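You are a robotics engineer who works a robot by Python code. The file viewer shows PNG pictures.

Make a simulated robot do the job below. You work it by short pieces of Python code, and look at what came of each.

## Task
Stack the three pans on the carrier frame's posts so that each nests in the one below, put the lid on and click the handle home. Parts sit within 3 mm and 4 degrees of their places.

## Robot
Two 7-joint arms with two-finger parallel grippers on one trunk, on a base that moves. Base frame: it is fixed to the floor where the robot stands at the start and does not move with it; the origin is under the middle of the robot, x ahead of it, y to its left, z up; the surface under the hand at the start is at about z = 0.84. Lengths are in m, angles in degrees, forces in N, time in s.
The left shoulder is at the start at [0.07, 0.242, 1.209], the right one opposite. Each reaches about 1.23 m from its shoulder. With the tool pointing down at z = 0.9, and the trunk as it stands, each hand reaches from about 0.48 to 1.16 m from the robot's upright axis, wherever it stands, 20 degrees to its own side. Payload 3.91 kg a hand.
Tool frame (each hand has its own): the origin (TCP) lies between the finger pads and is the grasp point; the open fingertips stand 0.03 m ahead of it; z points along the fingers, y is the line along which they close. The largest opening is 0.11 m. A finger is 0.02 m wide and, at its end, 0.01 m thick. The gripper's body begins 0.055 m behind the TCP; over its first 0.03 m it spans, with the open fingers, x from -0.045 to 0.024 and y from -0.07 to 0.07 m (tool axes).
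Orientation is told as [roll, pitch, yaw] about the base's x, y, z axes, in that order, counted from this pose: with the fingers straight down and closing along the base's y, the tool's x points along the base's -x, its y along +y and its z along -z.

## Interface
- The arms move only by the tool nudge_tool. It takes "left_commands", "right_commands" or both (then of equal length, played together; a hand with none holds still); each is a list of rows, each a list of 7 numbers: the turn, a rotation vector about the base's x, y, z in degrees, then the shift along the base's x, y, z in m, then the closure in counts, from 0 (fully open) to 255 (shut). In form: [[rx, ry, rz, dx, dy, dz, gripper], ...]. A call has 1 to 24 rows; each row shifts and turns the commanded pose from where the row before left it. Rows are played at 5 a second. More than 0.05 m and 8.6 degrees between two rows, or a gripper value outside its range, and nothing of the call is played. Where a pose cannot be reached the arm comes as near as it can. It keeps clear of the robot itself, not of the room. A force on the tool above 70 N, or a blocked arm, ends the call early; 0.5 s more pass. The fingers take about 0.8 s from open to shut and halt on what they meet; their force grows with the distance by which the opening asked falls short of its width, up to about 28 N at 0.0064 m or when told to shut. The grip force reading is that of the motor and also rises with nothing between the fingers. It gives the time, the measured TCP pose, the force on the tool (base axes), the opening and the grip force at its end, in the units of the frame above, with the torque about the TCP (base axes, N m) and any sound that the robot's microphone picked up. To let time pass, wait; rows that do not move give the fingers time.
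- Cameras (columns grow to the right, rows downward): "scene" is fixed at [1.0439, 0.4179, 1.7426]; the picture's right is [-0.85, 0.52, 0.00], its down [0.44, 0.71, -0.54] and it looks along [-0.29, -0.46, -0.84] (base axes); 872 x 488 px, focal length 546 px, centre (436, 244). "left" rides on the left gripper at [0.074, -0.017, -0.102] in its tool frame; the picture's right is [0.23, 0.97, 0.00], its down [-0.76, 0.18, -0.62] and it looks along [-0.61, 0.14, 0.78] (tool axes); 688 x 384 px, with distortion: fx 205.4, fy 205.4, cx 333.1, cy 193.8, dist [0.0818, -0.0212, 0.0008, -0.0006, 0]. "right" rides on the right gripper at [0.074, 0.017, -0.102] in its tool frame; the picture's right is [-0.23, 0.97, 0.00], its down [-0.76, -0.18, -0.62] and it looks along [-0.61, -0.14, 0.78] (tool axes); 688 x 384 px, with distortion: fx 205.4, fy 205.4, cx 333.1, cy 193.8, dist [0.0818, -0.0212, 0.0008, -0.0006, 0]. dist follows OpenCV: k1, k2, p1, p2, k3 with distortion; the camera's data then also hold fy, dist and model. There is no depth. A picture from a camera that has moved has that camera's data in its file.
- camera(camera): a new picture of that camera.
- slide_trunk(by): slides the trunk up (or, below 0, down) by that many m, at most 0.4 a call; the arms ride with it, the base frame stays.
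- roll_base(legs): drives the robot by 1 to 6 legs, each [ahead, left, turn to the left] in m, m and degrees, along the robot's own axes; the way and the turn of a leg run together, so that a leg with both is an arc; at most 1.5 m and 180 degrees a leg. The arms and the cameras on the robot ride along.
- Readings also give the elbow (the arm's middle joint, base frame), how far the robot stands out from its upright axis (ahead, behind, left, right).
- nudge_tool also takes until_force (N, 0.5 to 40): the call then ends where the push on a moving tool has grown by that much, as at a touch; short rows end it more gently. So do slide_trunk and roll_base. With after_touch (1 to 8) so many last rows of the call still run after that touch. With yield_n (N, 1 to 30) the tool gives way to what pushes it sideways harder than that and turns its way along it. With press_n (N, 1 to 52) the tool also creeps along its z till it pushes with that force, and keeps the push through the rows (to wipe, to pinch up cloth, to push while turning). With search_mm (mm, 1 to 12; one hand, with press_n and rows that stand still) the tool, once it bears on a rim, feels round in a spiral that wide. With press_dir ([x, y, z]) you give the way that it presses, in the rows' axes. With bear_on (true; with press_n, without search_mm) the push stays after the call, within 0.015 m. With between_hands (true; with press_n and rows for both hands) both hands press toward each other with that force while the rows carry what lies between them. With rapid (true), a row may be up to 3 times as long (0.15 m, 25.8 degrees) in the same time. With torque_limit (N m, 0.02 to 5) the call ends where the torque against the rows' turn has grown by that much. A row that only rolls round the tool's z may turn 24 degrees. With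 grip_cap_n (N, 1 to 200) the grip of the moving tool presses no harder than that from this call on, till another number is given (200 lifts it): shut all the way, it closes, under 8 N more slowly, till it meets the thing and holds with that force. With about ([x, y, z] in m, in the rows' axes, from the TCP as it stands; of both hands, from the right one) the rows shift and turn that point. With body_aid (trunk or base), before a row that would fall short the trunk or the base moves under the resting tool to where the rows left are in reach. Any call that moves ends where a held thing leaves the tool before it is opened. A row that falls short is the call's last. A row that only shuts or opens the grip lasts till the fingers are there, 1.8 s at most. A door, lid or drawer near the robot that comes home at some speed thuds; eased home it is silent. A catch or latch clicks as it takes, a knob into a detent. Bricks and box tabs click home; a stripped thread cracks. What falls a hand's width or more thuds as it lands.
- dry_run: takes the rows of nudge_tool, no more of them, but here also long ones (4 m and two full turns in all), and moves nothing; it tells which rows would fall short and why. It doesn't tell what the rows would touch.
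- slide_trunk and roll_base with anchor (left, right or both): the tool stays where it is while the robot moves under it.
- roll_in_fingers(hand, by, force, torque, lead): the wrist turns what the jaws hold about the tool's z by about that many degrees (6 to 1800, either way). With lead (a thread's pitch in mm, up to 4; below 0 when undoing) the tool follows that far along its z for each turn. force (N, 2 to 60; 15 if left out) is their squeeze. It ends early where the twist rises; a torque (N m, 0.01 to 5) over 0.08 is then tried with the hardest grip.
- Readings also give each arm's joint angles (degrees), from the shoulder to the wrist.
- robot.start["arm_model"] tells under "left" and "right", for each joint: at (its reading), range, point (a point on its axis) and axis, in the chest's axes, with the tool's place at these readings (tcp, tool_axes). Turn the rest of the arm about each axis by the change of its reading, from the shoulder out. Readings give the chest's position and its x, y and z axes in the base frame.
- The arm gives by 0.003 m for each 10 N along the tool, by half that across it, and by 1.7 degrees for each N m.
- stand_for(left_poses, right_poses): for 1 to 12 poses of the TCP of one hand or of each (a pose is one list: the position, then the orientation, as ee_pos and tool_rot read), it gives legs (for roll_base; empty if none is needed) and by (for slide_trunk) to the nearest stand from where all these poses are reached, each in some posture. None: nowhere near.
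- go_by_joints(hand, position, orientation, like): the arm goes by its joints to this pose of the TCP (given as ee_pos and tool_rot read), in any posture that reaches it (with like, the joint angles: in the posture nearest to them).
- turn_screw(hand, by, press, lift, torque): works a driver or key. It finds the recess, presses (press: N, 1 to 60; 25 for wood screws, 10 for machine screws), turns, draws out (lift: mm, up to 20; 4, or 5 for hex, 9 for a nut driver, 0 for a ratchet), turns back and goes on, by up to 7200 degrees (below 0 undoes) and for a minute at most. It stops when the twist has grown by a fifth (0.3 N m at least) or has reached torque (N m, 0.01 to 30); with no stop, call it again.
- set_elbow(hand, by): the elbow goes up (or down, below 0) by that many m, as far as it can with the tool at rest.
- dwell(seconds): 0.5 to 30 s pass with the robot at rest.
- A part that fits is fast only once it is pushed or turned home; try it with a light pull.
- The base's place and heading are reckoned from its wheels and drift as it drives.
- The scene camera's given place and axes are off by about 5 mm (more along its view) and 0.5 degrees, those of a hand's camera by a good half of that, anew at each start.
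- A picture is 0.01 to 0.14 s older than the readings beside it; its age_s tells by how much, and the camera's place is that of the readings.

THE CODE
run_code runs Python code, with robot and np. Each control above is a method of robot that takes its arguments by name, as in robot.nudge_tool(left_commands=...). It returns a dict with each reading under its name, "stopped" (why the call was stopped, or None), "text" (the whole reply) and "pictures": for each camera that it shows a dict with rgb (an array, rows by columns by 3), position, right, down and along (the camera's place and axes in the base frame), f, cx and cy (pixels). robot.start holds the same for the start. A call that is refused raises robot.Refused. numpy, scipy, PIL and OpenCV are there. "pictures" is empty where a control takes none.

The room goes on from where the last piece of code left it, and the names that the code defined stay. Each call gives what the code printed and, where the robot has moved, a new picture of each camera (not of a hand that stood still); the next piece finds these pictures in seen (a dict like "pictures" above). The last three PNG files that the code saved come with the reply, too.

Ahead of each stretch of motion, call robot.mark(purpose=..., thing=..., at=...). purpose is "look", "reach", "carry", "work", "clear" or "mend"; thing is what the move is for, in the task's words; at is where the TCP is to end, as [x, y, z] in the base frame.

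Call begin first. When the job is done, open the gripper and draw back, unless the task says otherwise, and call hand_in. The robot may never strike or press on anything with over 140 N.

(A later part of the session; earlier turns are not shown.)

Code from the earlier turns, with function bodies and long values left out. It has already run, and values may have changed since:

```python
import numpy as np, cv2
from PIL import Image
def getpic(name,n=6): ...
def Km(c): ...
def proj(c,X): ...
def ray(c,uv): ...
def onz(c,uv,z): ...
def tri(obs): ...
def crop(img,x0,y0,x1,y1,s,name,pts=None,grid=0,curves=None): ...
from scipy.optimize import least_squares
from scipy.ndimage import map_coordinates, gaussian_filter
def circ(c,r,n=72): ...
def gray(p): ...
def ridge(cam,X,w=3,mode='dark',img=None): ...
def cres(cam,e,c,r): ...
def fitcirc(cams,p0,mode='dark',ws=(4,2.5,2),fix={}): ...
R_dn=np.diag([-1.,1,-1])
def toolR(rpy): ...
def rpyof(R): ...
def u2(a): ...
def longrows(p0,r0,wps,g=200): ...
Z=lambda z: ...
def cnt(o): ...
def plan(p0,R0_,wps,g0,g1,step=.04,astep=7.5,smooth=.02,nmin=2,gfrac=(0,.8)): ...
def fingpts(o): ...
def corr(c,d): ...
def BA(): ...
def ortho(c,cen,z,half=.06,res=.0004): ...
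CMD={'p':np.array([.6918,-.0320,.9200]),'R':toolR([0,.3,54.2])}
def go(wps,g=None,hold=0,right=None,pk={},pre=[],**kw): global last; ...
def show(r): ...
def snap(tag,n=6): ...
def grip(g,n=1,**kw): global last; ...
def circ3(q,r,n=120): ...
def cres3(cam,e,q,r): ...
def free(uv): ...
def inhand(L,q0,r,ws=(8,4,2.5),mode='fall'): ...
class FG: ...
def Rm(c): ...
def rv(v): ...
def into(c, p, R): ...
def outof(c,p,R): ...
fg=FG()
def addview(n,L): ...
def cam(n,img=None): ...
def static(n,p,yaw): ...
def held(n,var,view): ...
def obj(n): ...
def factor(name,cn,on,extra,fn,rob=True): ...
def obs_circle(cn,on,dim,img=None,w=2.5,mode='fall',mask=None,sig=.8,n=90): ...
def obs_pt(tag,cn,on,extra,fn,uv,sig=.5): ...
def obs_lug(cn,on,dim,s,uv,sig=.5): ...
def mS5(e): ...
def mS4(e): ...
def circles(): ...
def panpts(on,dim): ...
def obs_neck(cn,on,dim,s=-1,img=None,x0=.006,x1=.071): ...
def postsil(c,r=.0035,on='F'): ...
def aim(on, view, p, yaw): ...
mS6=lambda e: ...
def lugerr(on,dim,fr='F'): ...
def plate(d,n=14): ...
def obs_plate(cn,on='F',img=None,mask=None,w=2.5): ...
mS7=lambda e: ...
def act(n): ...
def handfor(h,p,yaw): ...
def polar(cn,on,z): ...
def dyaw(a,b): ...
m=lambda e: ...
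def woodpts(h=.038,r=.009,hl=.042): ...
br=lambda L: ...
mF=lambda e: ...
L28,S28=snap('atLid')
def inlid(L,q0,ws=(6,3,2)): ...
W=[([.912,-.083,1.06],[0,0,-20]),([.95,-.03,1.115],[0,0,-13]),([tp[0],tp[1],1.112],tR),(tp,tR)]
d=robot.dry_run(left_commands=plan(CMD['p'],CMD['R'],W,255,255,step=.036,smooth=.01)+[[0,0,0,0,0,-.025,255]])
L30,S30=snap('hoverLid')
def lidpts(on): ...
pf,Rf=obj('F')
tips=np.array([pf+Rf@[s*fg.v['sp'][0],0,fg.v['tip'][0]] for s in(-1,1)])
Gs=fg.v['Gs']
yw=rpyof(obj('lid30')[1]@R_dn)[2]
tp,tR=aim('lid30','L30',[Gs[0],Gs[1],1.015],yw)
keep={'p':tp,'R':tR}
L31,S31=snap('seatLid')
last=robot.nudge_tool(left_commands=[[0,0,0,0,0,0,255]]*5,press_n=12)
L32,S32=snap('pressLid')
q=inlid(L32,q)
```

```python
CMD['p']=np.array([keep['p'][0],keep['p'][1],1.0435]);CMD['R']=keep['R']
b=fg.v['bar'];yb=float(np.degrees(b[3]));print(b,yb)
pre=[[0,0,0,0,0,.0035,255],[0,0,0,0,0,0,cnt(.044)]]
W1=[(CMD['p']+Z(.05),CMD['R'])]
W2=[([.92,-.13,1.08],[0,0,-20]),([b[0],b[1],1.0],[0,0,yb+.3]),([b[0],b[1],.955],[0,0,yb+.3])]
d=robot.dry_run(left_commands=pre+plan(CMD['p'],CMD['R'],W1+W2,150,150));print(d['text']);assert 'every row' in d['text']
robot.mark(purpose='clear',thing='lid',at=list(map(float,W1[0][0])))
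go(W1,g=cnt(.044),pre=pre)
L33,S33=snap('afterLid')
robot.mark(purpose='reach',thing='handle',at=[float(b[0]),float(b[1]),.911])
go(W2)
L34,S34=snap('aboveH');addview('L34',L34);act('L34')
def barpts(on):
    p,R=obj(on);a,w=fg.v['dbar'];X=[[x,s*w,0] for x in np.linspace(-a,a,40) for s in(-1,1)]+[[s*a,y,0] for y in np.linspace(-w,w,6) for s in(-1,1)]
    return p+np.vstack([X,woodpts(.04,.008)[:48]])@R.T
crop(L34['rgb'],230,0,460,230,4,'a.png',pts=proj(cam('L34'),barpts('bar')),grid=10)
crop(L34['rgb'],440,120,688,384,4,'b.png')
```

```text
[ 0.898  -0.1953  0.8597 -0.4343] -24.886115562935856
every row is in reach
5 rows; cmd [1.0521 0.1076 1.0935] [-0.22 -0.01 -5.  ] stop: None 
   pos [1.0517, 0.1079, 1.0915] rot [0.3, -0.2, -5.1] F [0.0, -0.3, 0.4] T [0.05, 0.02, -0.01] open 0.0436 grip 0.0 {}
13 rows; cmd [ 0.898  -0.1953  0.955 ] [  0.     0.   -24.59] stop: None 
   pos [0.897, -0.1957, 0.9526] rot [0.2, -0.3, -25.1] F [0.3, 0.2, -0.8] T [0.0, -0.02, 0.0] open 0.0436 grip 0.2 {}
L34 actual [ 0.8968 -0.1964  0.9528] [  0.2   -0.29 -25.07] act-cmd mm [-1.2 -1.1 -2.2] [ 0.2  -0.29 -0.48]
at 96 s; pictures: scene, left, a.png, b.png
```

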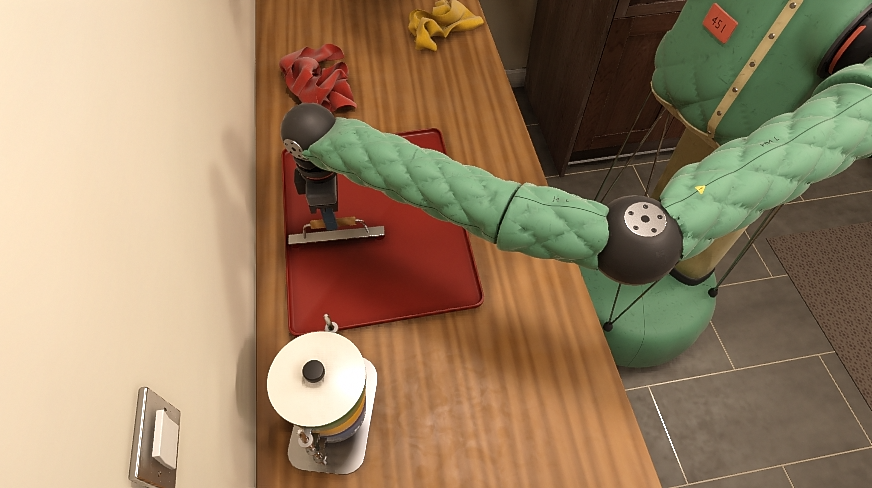

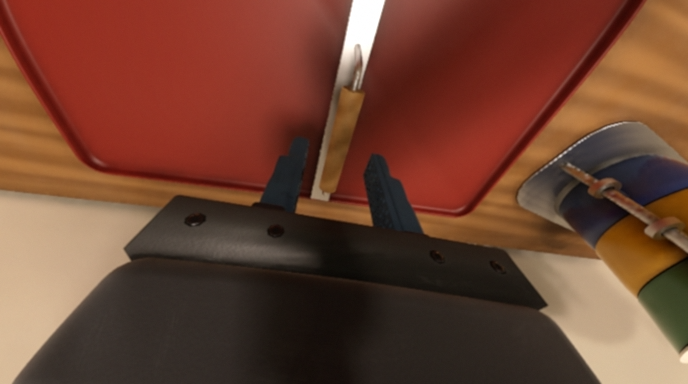

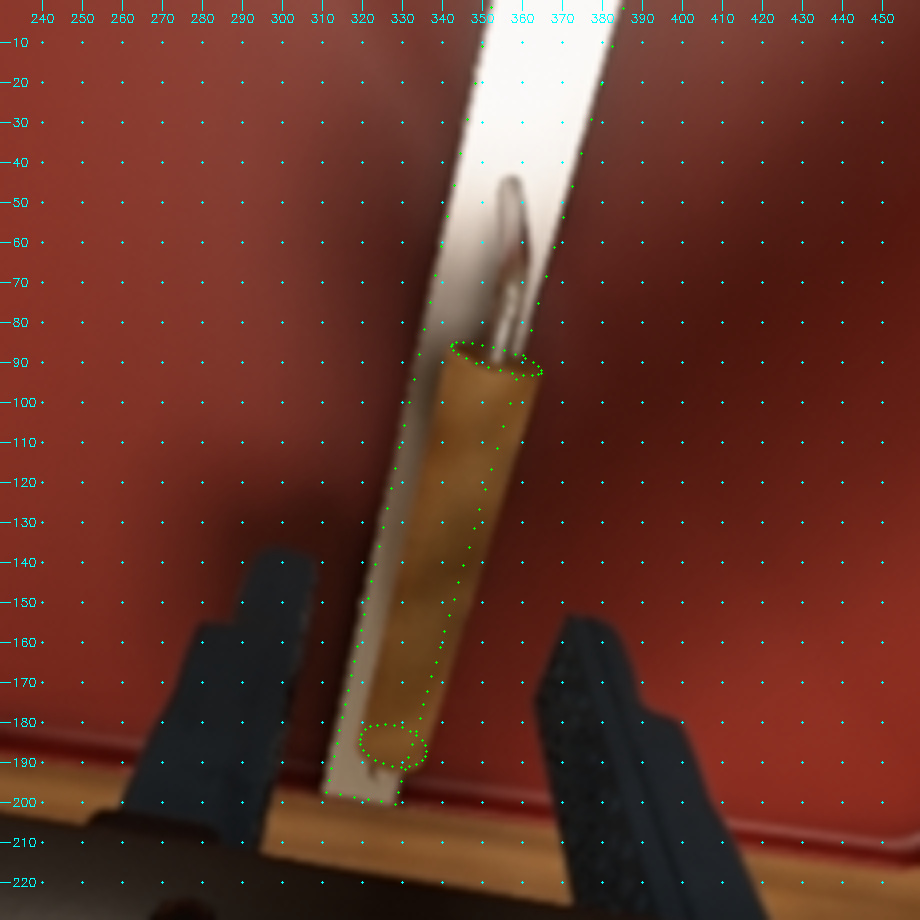

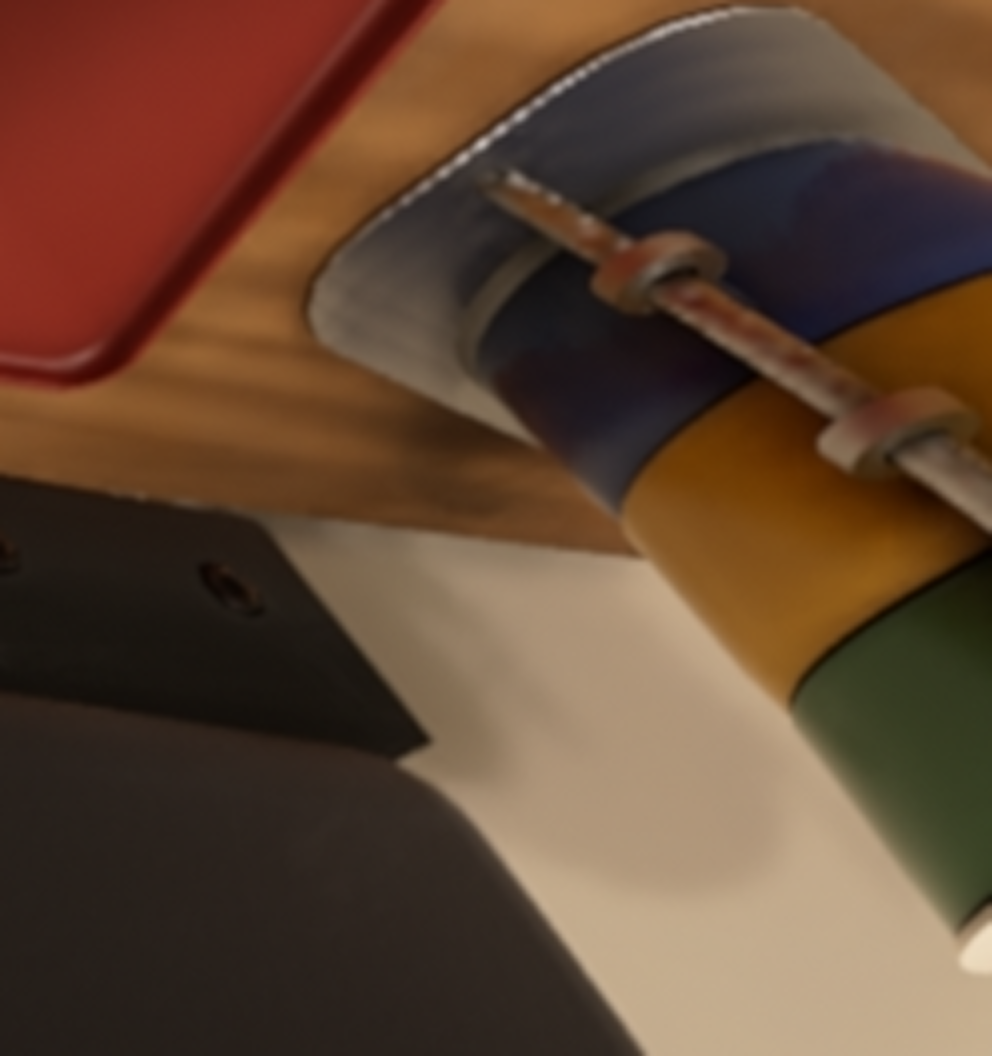

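```python
def obs_bar(cn,on,segs,img=None,w=.0025,sig=.0005,mode='fall',ch=2):
    # segs: (axis, sign, from, to); axis 1 = long edge, 0 = end edge
    c=into(cam(cn,img),*obj(on));d=fg.v['dbar'];g=c['f32'][...,ch];E=[]
    for ax,s,a,b_ in segs:
        for t in np.arange(a,b_,.003):
            X=np.zeros((60,3));X[:,ax]=s*(d[ax]+np.linspace(-w,w,60));X[:,1-ax]=t;uv=proj(c,X)
            if uv.min()<1: continue
            v=np.gradient(map_coordinates(g,[uv[:,1],uv[:,0]],order=3,prefilter=False));i=np.argmin(v) if mode=='fall' else np.argmax(np.abs(v))
            if 1<i<58:E.append([*uv[i],ax,s])
    E=np.array(E);ax=E[:,2].astype(int)
    factor(f'bar_{cn}_{on}',cn,on,['dbar'],lambda c,d:(onz(c,E[:,:2],0)[np.arange(len(E)),ax]-E[:,3]*d[ax])/sig,1.);return E
addview('L28',L28)
for i in range(2):
    obs_circle('L28','lid','dlid',w=4,mask=lambda e:(e[:,1]<125)|(e[:,0]<250)|(e[:,0]>420))
    obs_bar('L34','bar',[(1,-1,-.085,.09),(1,1,-.085,-.05),(0,1,-.008,.009)])
    for n in('L27','L28'):obs_bar(n,'bar',[(1,-1,-.09,-.065),(0,-1,-.008,.009),(1,1,-.05,0)])
    obs_bar('S','bar',[(1,-1,-.05,.05),(1,1,-.03,.09),(0,1,-.007,.008),(0,-1,-.007,.008)],w=.004,sig=.0015)
    obs_plate('L34',mask=lambda e:e[:,1]<123+(640-e[:,0])*.75);fg.solve()
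print(fg.v['bar'],fg.v['dbar'],{k:round(float(np.median(np.abs(fg.res(k)))),2) for k in fg.f if k[:4]=='bar_'})
p,R=act('L34');b=fg.v['bar'];tp=CMD['p']+np.array([b[0],b[1],.9105])-p;tR=toolR([0,0,np.degrees(b[3])])@R.T@CMD['R']
keep={'p':tp,'R':tR}
go([(tp,tR)],pk=dict(step=.012))
L35,S35=snap('atH');addview('L35',L35)
for i in range(2):obs_bar('L35','bar',[(1,-1,-.085,.02),(1,1,-.085,-.055)]);obs_plate('L35',mask=lambda e:e[:,1]<150+(640-e[:,0])*.6);fg.solve()
p,R=act('L35');b=fg.v['bar'];dv=R.T@(b[:3]-p);print(dv)
assert np.abs(dv[:2]).max()<.004
go([(tp+tR@[0,dv[1],0],tR)],g=255,hold=3,pk=dict(gfrac=(0,.5)))
L36,S36=snap('gripH');addview('L36',L36)
Image.fromarray(np.hstack([cv2.resize(L['rgb'][:240,270:430],None,fx=4,fy=4,interpolation=cv2.INTER_CUBIC) for L in (L35,L36)])).save('a.png')
crop(S36['rgb'],275,195,400,260,10,'b.png',pts=proj(cam('S'),barpts('bar')),grid=10)
```

```text
[ 0.8979 -0.1956  0.8595 -0.4368] [0.0941 0.0111] {'bar_L34_bar': 0.42, 'bar_L27_bar': 0.27, 'bar_L28_bar': 0.12, 'bar_S_bar': 0.27}
L34 actual [ 0.8968 -0.1959  0.9526] [  0.19  -0.26 -25.  ] act-cmd mm [-1.2 -0.6 -2.4] [ 0.19 -0.26 -0.41]
6 rows; cmd [ 0.8991 -0.195   0.9129] [ -0.18   0.26 -24.62] stop: None 
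   pos [0.8996, -0.1962, 0.9112] rot [0.2, -0.2, -25.0] F [0.8, -0.7, -0.2] T [0.0, 0.03, -0.02] open 0.0436 grip 0.1 {}
L35 actual [ 0.8991 -0.1966  0.9112] [  0.19  -0.22 -24.94] act-cmd mm [ 0.1 -1.6 -1.7] [ 0.37 -0.48 -0.32]
[0.0017 0.0002 0.0517]
5 rows; cmd [ 0.8992 -0.1948  0.9129] [ -0.18   0.26 -24.62] stop: None 
   pos [0.8987, -0.1951, 0.9113] rot [0.0, -0.1, -25.0] F [-0.8, 0.0, 1.3] T [0.0, 0.0, -0.01] open 0.0147 grip 28.3 {'left_mean force': [-0.01, 0.38, -0.24], 'right_mean force': [0.2, 0.31, 0.11]}
at 99 s; pictures: scene, left, a.png, b.png
```

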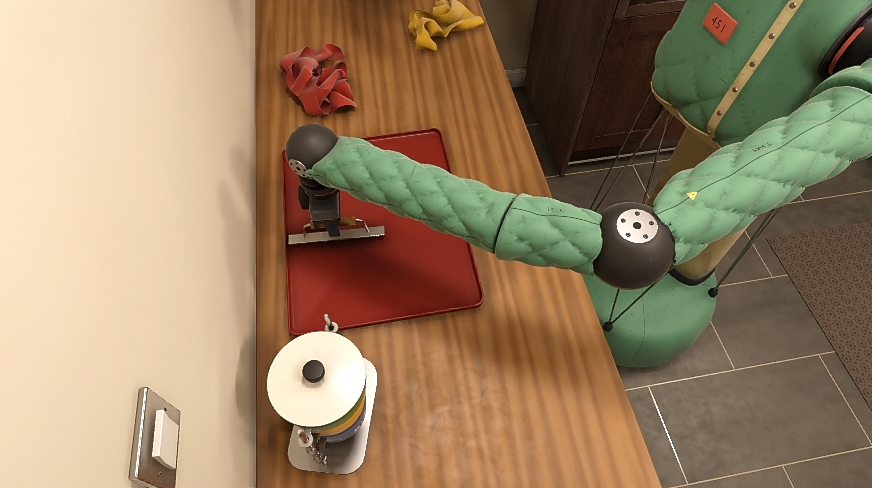

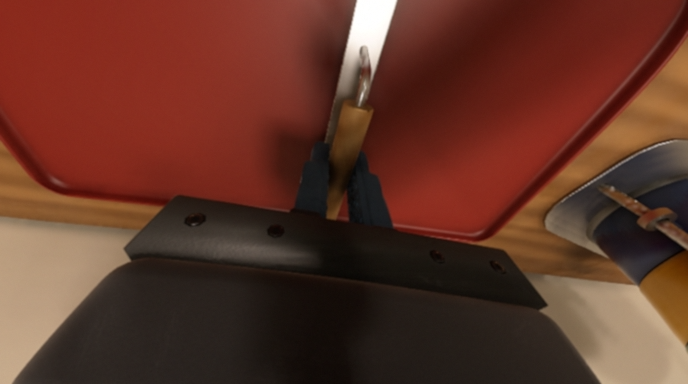

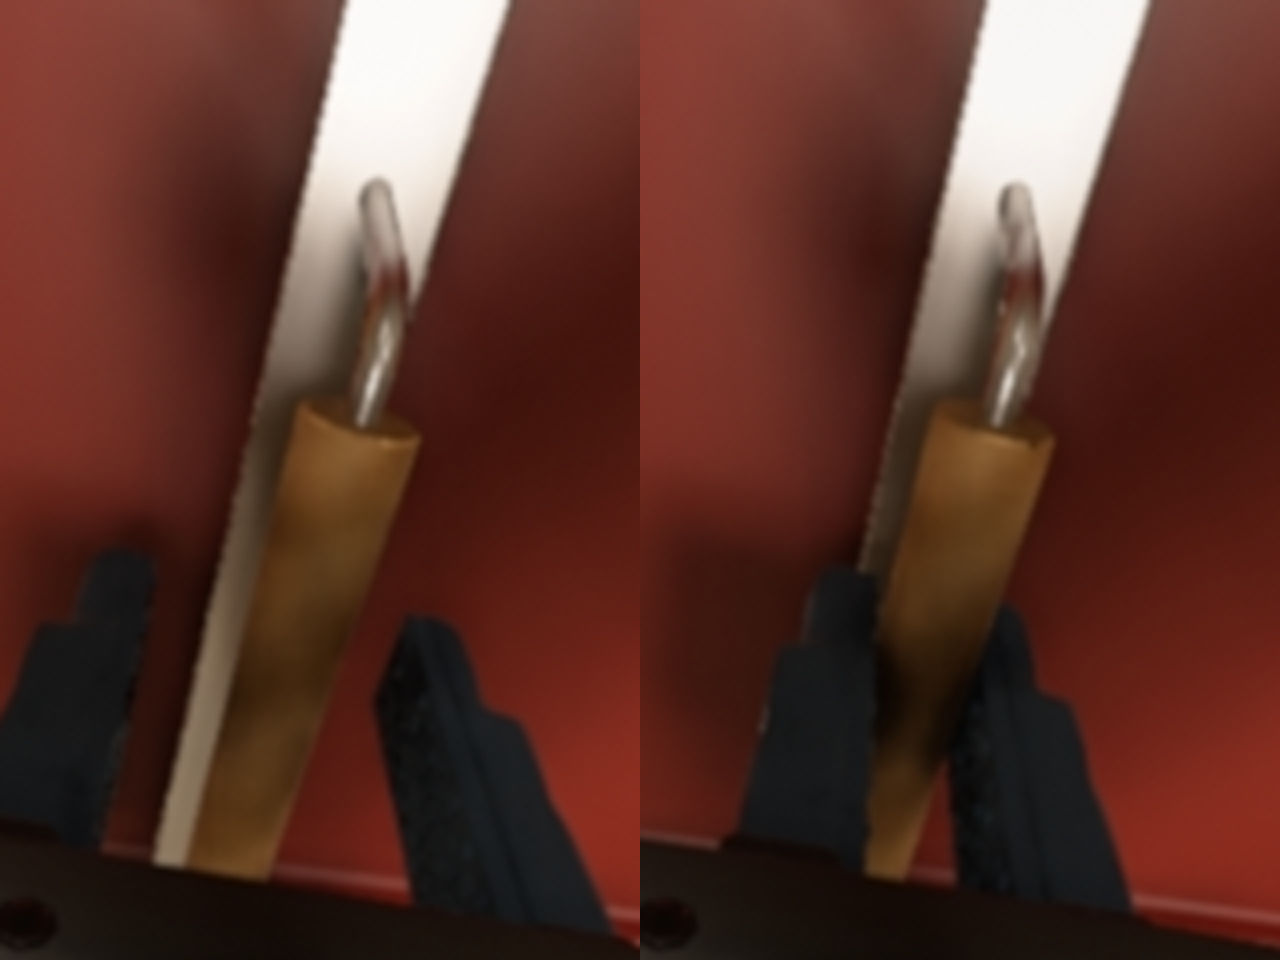

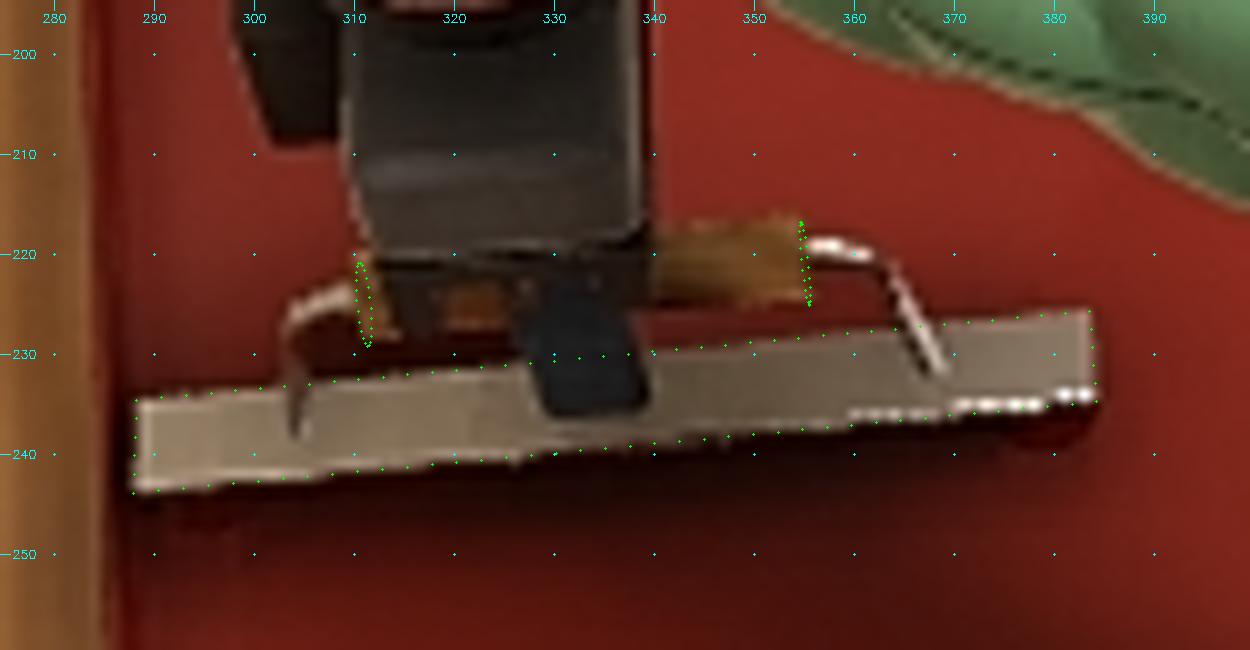

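```python
for i in range(2):obs_bar('L36','bar',[(1,-1,-.085,-.015),(1,1,-.085,-.055)]);obs_plate('L36',mask=lambda e:e[:,1]<150+(640-e[:,0])*.6);fg.solve()
p,R=act('L36');pb,Rb=obj('bar');Ro=R.T@Rb
s=least_squares(lambda h:(rv([h[0],h[1],0])@R_dn@rv([0,0,h[2]])-Ro).ravel(),np.zeros(3));hH=np.r_[R.T@(pb-p),s.x];print(hH)
fg.var('hH',hH,[.0005,.0004,.0006,.005,.004,.003])
F=fg.v['F'];ztop=F[2]+fg.v['tip'][0];print(F,ztop)
tp,tR=handfor(hH,[F[0],F[1],ztop+.0185+.009],np.degrees(F[3]));tp=tp+[0,-.0005,.001];tR=rv(np.radians([-.2,.25,.1]))@tR;print(tp,rpyof(tR))
W=[(CMD['p']+Z(.05),CMD['R']),([.92,-.13,1.135],[0,0,25]),([tp[0],tp[1],1.14],tR),(tp,tR)]
d=robot.dry_run(left_commands=plan(CMD['p'],CMD['R'],W,255,255,step=.036,smooth=.012)+[[0,0,0,0,0,-.035,255]]);print(d['text']);assert 'every row' in d['text']
robot.mark(purpose='carry',thing='handle',at=[float(F[0]),float(F[1]),1.09])
go(W,pk=dict(step=.036,smooth=.012),hold=2)
L37,S37=snap('hoverH');addview('L37',L37);held('H37','hH','L37')
crop(L37['rgb'],230,0,460,230,4,'a.png',pts=proj(cam('L37'),barpts('H37')),grid=10)
crop(S37['rgb'],255,340,375,455,9,'b.png',pts=proj(cam('S'),barpts('H37')),grid=10)
print(obj('H37')[0],rpyof(obj('H37')[1]@R_dn))
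```

```text
L36 actual [ 0.8988 -0.196   0.9114] [ -0.01  -0.11 -24.94] act-cmd mm [-0.4 -1.2 -1.5] [ 0.17 -0.37 -0.32]
[ 0.001   0.0001  0.0519 -0.0002  0.0019 -0.002 ]
[1.0525 0.1085 1.0283 0.9142] 1.0317457291649204
[1.0531 0.1086 1.1122] [ 0.0641  0.2038 52.5943]
every row is in reach
21 rows; cmd [1.0531 0.1086 1.1122] [ 0.06  0.2  52.59] stop: None 
   pos [1.0548, 0.109, 1.1087] rot [0.2, 0.1, 52.2] F [0.0, 1.6, -1.3] T [0.03, 0.02, -0.02] open 0.0147 grip 28.1 {'left_mean force': [-0.26, -0.32, -1.69], 'right_mean force': [-0.03, -0.22, 0.4]}
[1.0535 0.1086 1.0573] [ 0.161   0.1801 52.1053]
at 104 s; pictures: scene, left, a.png, b.png
```

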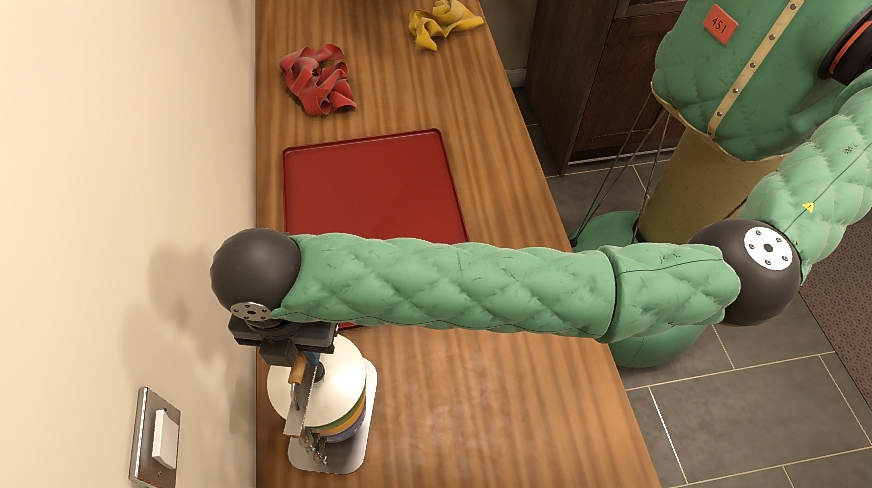

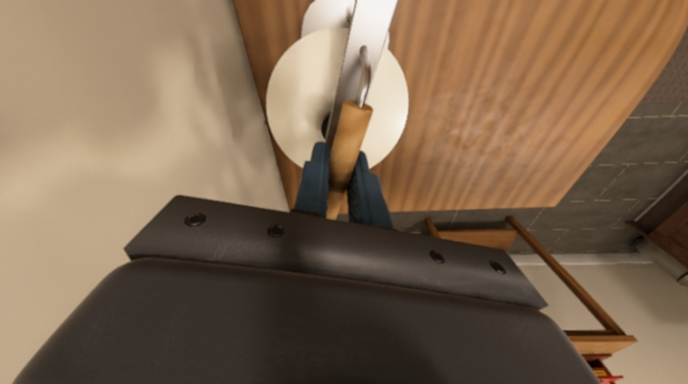

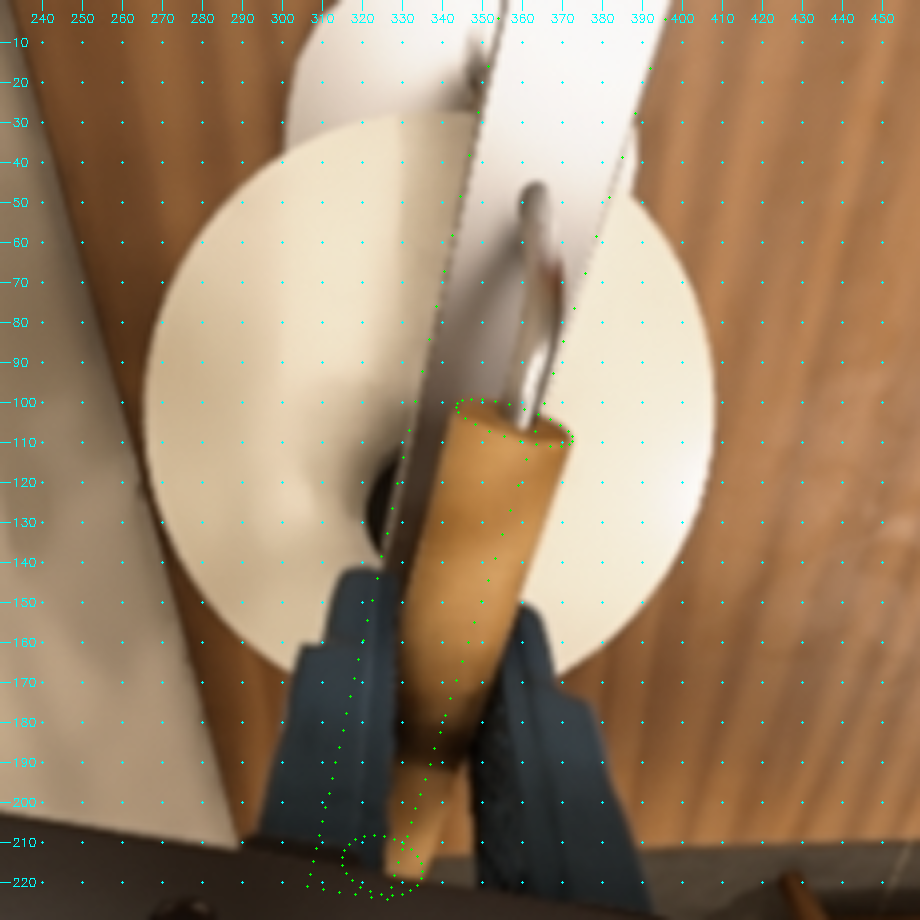

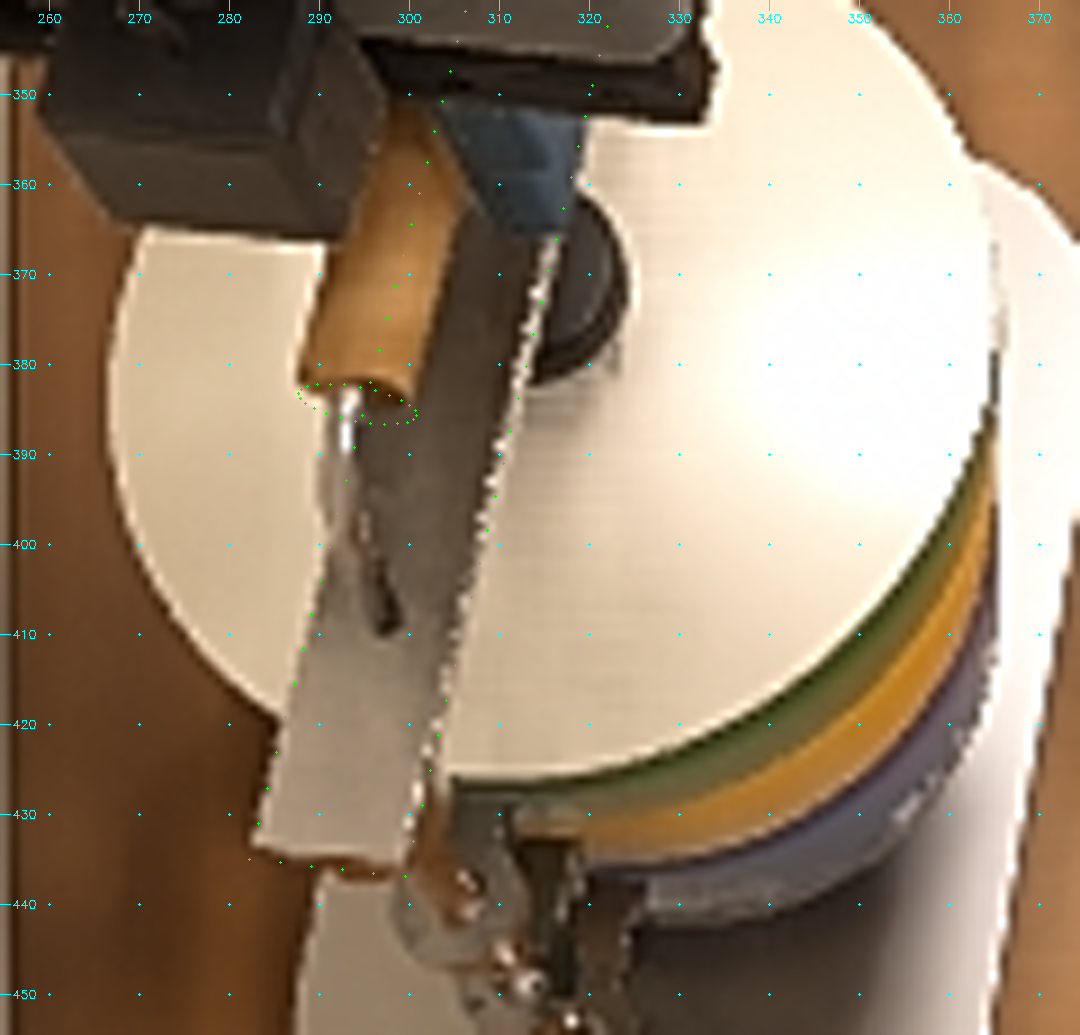

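```python
static('lids',[1.0523,.1074,1.002],0)
for i in range(2):
    obs_circle('S','lids','dlid',S36,mask=lambda e:(e[:,0]<358)&(e[:,1]>334))
    obs_circle('L37','lids','dlid',w=3,mask=lambda e:(e[:,0]<299)|((e[:,0]>378)&(e[:,1]>52)))
    obs_bar('S','H37',[(1,-1,.078,.092),(0,1,-.008,.009)],img=S37,w=.003,sig=.0006)
    obs_plate('L37',mask=lambda e:(e[:,1]<33)&(e[:,0]<320));fg.solve()
obs_pt('c3','S','H37',['dbar'],lambda d:[d[0],-d[1],0],(282.5,433.7),.4)
fg.var('dH',[0,.0185],.0005);fg.solve()
lugerr('H37','dH');print(fg.v['lids'],fg.v['Gs'],fg.v['F'],fg.v['hH']);act('L37')
crop(S37['rgb'],272,395,322,445,18,'b.png',pts=proj(cam('S'),barpts('H37')),grid=10)
F=fg.v['F'];tp,tR=aim('H37','L37',[F[0],F[1],1.055],np.degrees(F[3]));print(tp,rpyof(tR),CMD['p'])
```

```text
lug-post mm [-0.01 -0.71 11.33  0.57 -1.16 10.8 ] sd [0.48 0.52 1.39 0.38 0.49 1.33]
[1.053  0.1071 1.0024 0.    ] [1.0524 0.1073 0.9985 0.9128] [1.0526 0.1086 1.0281 0.9143] [ 0.0013  0.0002  0.0519 -0.0002  0.0017 -0.0017]
L37 actual [1.054  0.1086 1.1095] [ 0.14  0.09 52.22] act-cmd mm [ 0.9 -0.  -2.7] [ 0.08 -0.12 -0.37]
[1.0526 0.1095 1.1095] [-0.0923  0.0223 52.8486] [1.0531 0.1086 1.1122]
at 104 s; pictures: b.png
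```

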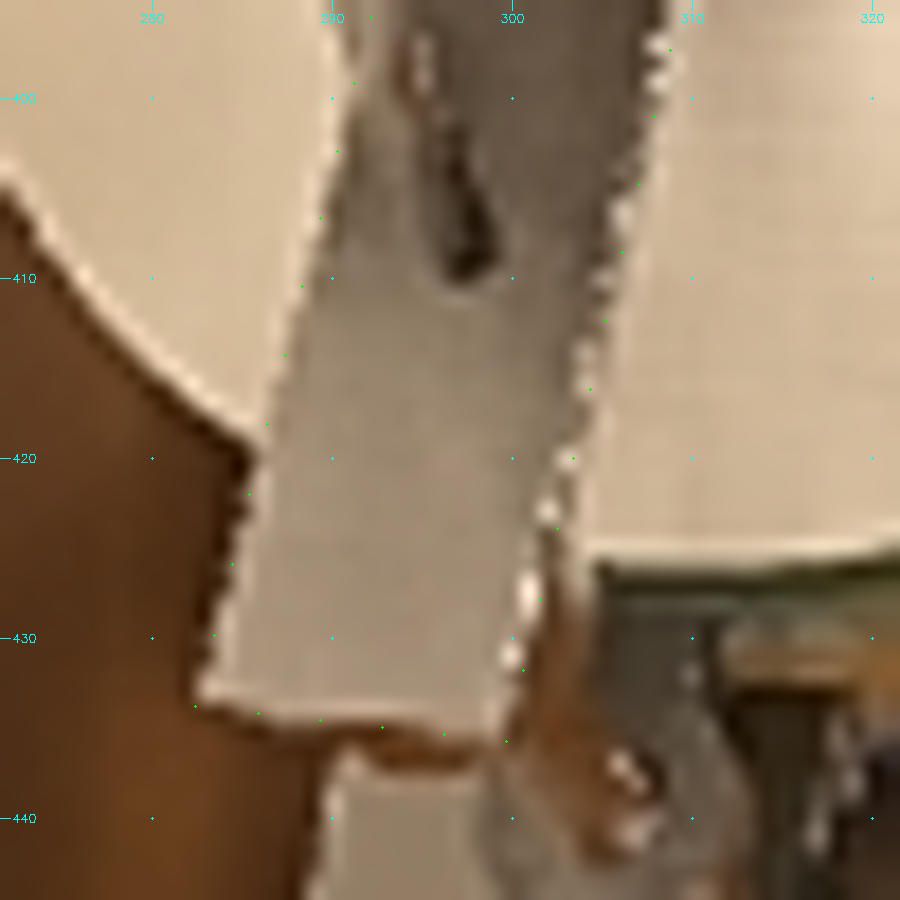

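```python
keep={'p':tp,'R':tR}
go([(tp,tR),(tp-Z(.024),tR)],pk=dict(step=.0025,smooth=0),until_force=6)
print(last['text'])
def measH(n,tag):
    L,S=snap(tag);addview(n,L);on='H'+n[1:];held(on,'hH',n)
    for i in range(2):
        obs_circle(n,'lids','dlid',w=3,mask=lambda e:(e[:,0]<295)|((e[:,0]>385)&(e[:,1]>52)))
        obs_bar('S',on,[(1,-1,.08,.092),(0,1,-.009,-.003)],img=S,w=.003,sig=.0006);fg.solve()
    lugerr(on,'dH');act(n);print(obj(on)[0])
    crop(S['rgb'],255,340,375,465,8,'b.png',pts=proj(cam('S'),barpts(on)),grid=10)
    crop(L['rgb'],230,0,460,230,4,'a.png',pts=proj(cam(n),barpts(on)),grid=10)
    return L,S
L38,S38=measH('L38','touchH')
```

```text
13 rows; cmd [1.0526 0.1095 1.0855] [-0.09  0.02 52.85] stop: None 
   pos [1.0531, 0.1102, 1.0865] rot [0.1, -0.1, 52.6] F [-0.8, -0.2, 3.9] T [-0.08, 0.01, -0.01] open 0.0147 grip 27.9 {}
clock: 106.4
left_ee_pos: [1.0531, 0.1102, 1.0865]
left_tool_rot: [0.1, -0.1, 52.6]
left_ft_force: [-0.8, -0.2, 3.9]
left_torque: [-0.08, 0.01, -0.01]
left_opening: 0.0147
left_finger_force: 27.9
left_joint angles: [91.8, 14.9, -83.5, 47.1, -93.6, 95.8, -95.4]
left_elbow: [0.6032, 0.3479, 1.234]
right_ee_pos: [0.5586, -0.6204, 1.129]
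right_tool_rot: [0.0, 0.0, 0.0]
right_ft_force: [0.4, 0.3, 1.1]
right_torque: [-0.01, 0.01, 0.0]
right_opening: 0.1099
right_finger_force: 0.1
right_joint angles: [75.9, 92.0, -63.0, 115.8, -84.2, 101.1, -155.6]
right_elbow: [0.0878, -0.7855, 1.2236]
left joints allow a turn about the tool's z of: [70.0, -270.0]
trunk travel left (down, up): [-0.657, 0.283]
robot x, y, heading: [-0.001, -0.0002, 0.0]
stands out: [1.112, 0.27, 0.429, 0.868]
chest position: [0.0098, -0.005, 1.2118]
chest axes: [[1.0, 0.0001, -0.0085], [0.0, 1.0, 0.0039], [0.0085, -0.0039, 1.0]]
lug-post mm [ -0.28   0.3  -11.61  -0.47   0.45 -11.71] sd [0.48 0.51 1.36 0.39 0.48 1.31]
L38 actual [1.0531 0.1098 1.0867] [ 0.11 -0.06 52.58] act-cmd mm [0.5 0.3 1.2] [ 0.2  -0.08 -0.26]
[1.0522 0.109  1.0349]
at 106 s; pictures: scene, left, b.png, a.png
```

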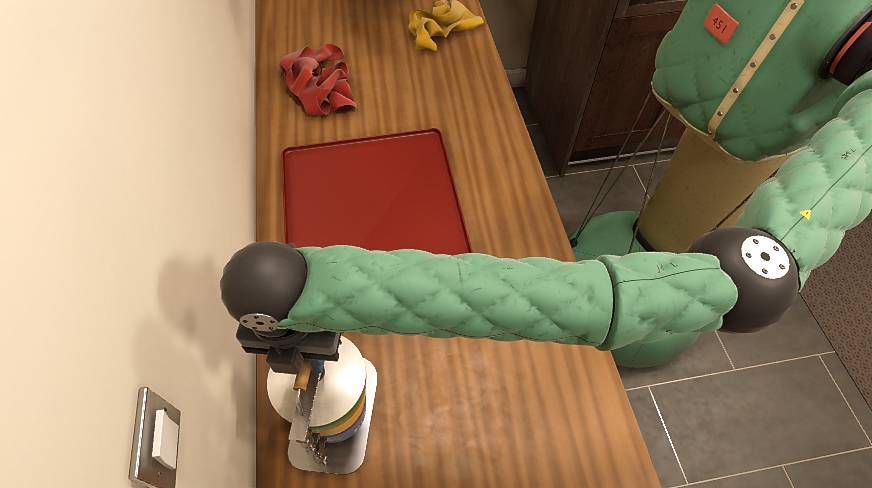

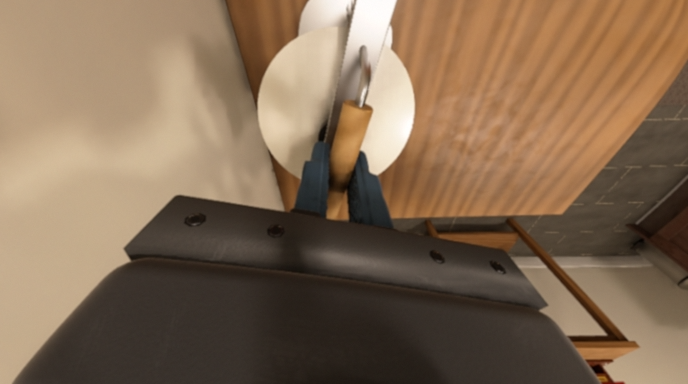

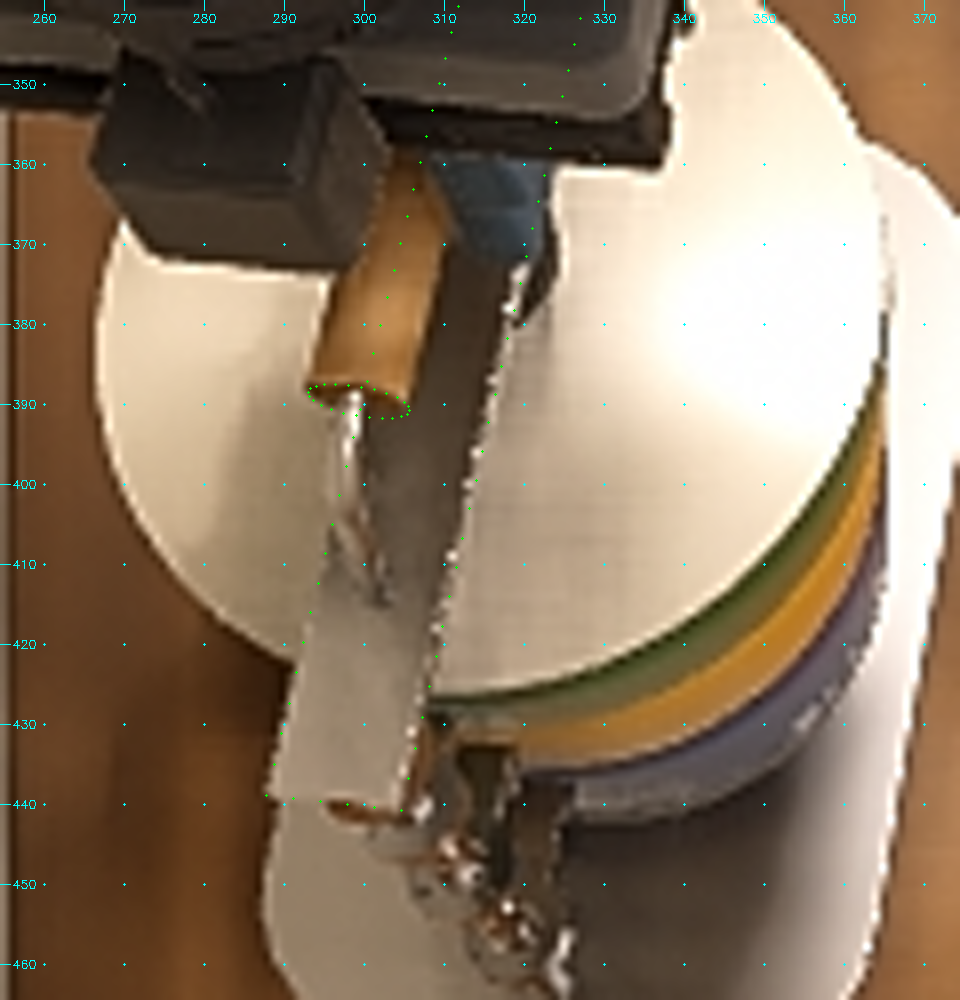

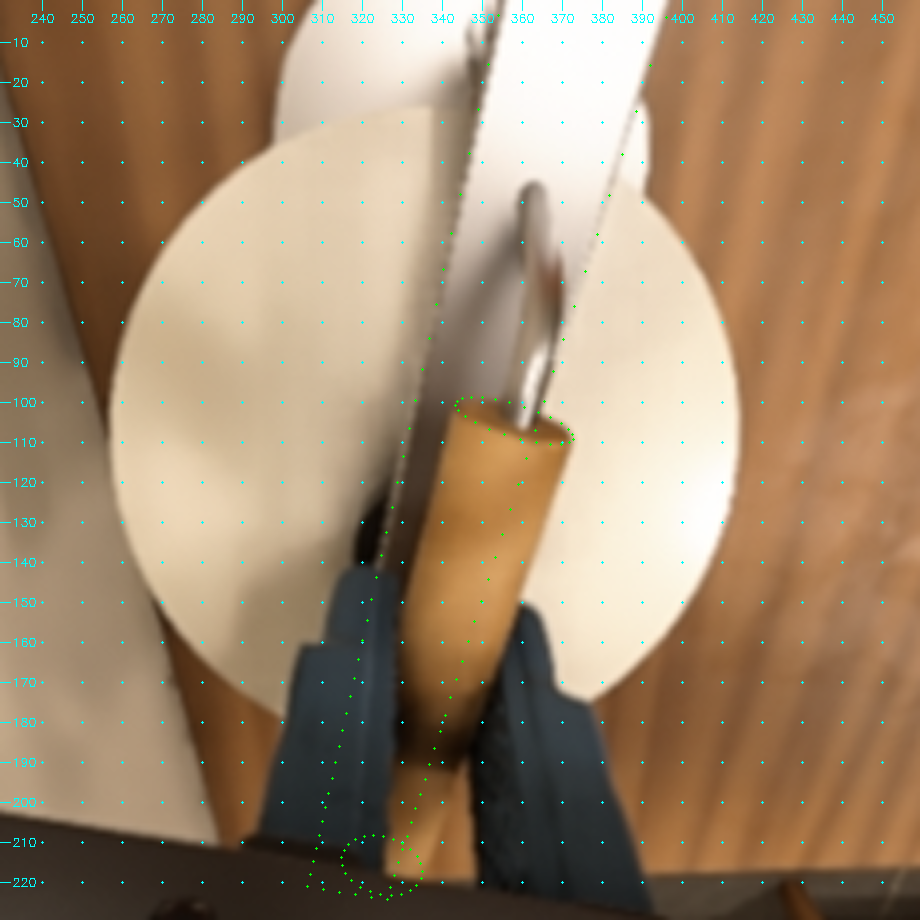

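```python
robot.mark(purpose='work',thing='handle',at=[1.053,.1098,1.084])
last=robot.nudge_tool(left_commands=[[0,0,0,0,0,0,255]]*7,press_n=22);show(last)
print([l for l in last['text'].split('\n') if 'sound' in l.lower() or 'click' in l.lower()])
L39,S39=measH('L39','pressH')
```

```text
stop: None 
   pos [1.0521, 0.1087, 1.0848] rot [0.0, -0.1, 52.6] F [-1.5, 0.2, 19.7] T [0.0, 0.0, 0.0] open 0.0147 grip 28.2 {'left_mean force': [1.03, 0.41, 18.45], 'right_mean force': [-0.03, 0.05, 0.05], 'heard': 'snap'}
[]
lug-post mm [ -0.12  -0.23 -12.81  -0.24  -0.13 -12.47] sd [0.47 0.5  1.34 0.38 0.47 1.29]
L39 actual [1.0531 0.1093 1.0856] [ 0.01 -0.2  52.57] act-cmd mm [ 0.5 -0.2  0.1] [ 0.1  -0.22 -0.28]
[1.0523 0.1085 1.0338]
at 108 s; pictures: scene, b.png, a.png
```

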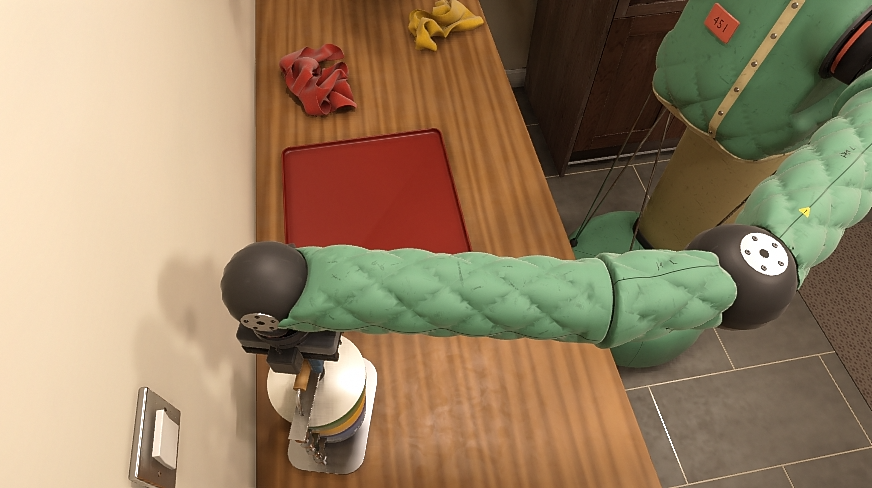

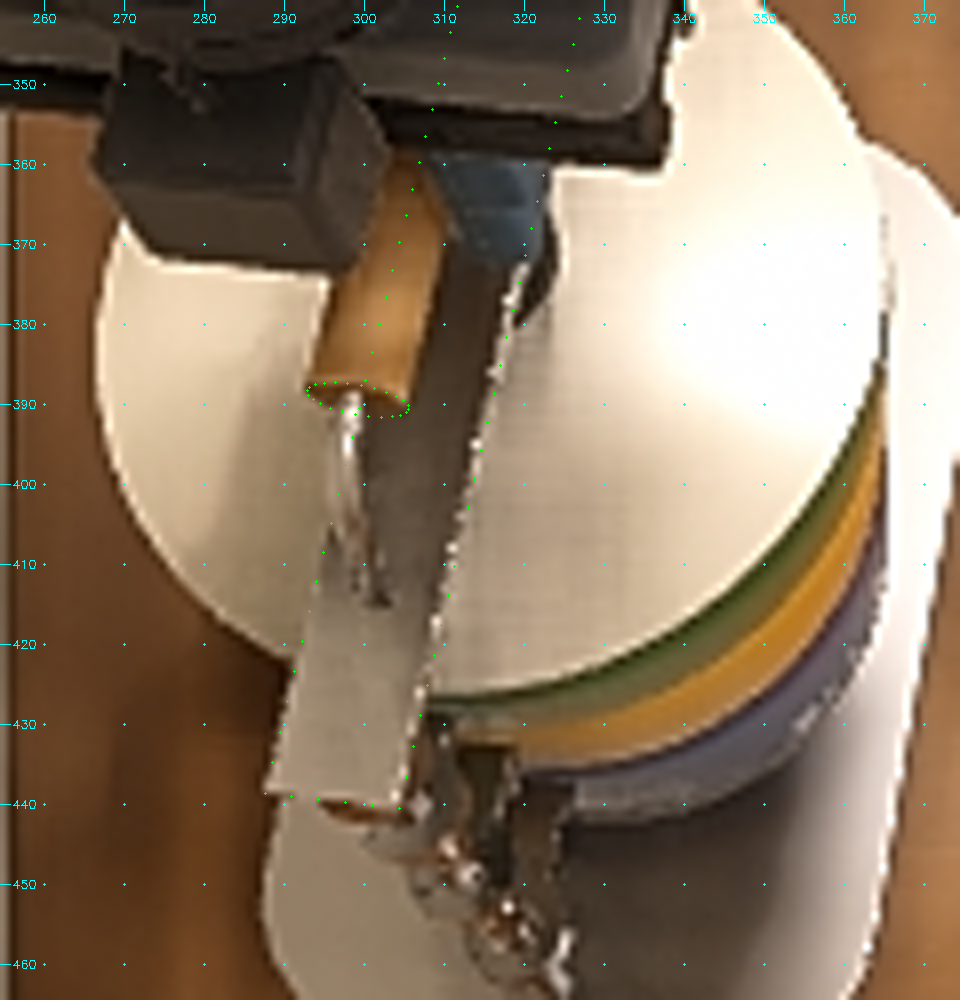

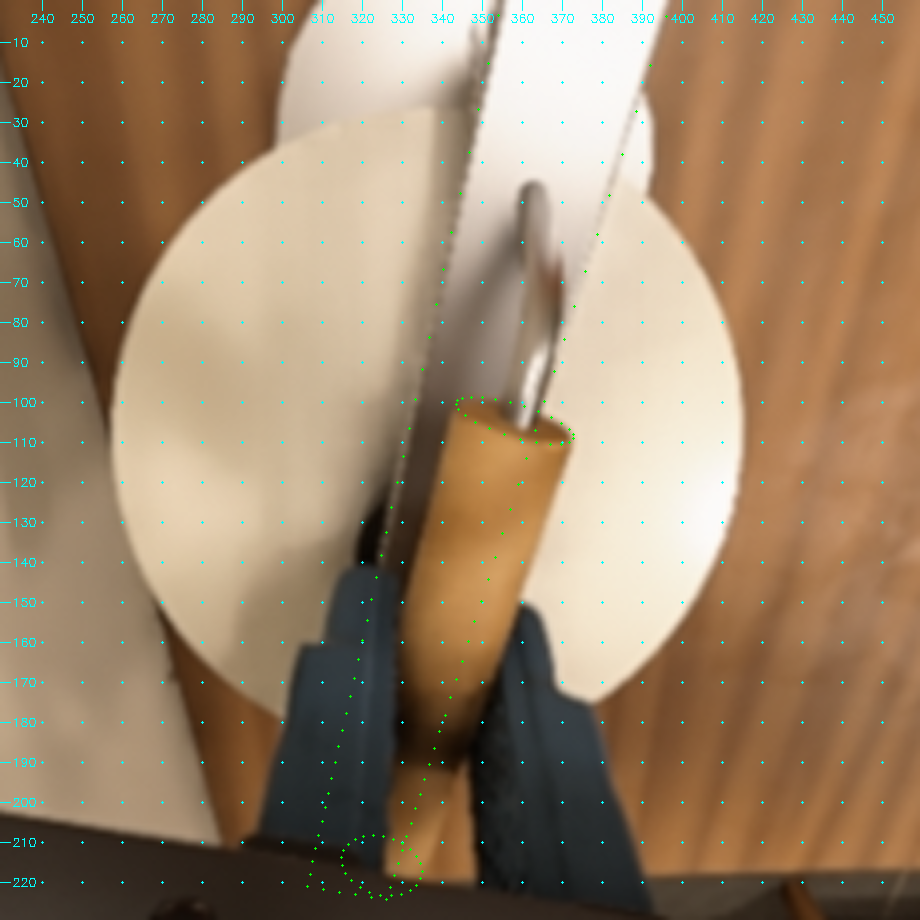

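```python
robot.mark(purpose='work',thing='handle',at=[1.053,.1093,1.0865])
last=robot.nudge_tool(left_commands=[[0,0,0,0,0,dz,255] for dz in(.003,.003,.0015,.0008,0,0,0,0)]);show(last)
```

```text
stop: None 
   pos [1.0521, 0.1087, 1.0848] rot [0.1, -0.1, 52.6] F [-0.2, -0.1, 3.5] T [-0.05, -0.05, 0.01] open 0.0147 grip 28.0 {'left_mean force': [-0.89, -0.71, 3.65], 'right_mean force': [0.06, -0.02, 0.03]}
at 110 s; pictures: scene
```

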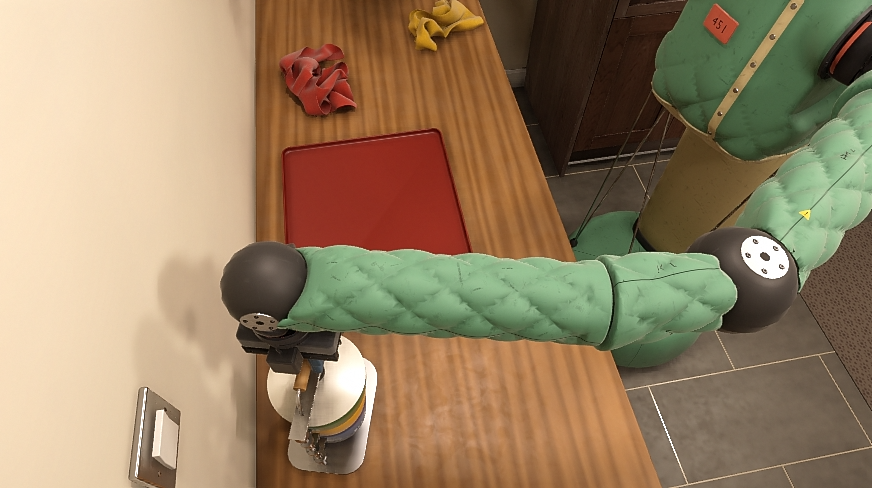

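```python
last=robot.nudge_tool(left_commands=[[0,0,0,0,0,dz,255] for dz in(.002,.002,.0015,0,0,0,0)]);show(last)
L40,S40=measH('L40','pullH')
```

```text
stop: None 
   pos [1.0521, 0.1087, 1.0848] rot [0.1, -0.1, 52.6] F [-0.6, -0.2, -11.0] T [-0.09, -0.03, -0.02] open 0.0147 grip 28.7 {'left_mean force': [-0.98, -0.57, -9.21], 'right_mean force': [-0.09, 0.15, 0.25]}
lug-post mm [ -0.32  -0.18 -12.48  -0.42  -0.11 -12.35] sd [0.47 0.5  1.33 0.37 0.46 1.28]
L40 actual [1.0531 0.1094 1.0857] [ 0.15 -0.12 52.57] act-cmd mm [ 0.5 -0.2  0.2] [ 0.24 -0.14 -0.28]
[1.0522 0.1085 1.034 ]
at 111 s; pictures: scene, b.png, a.png
```

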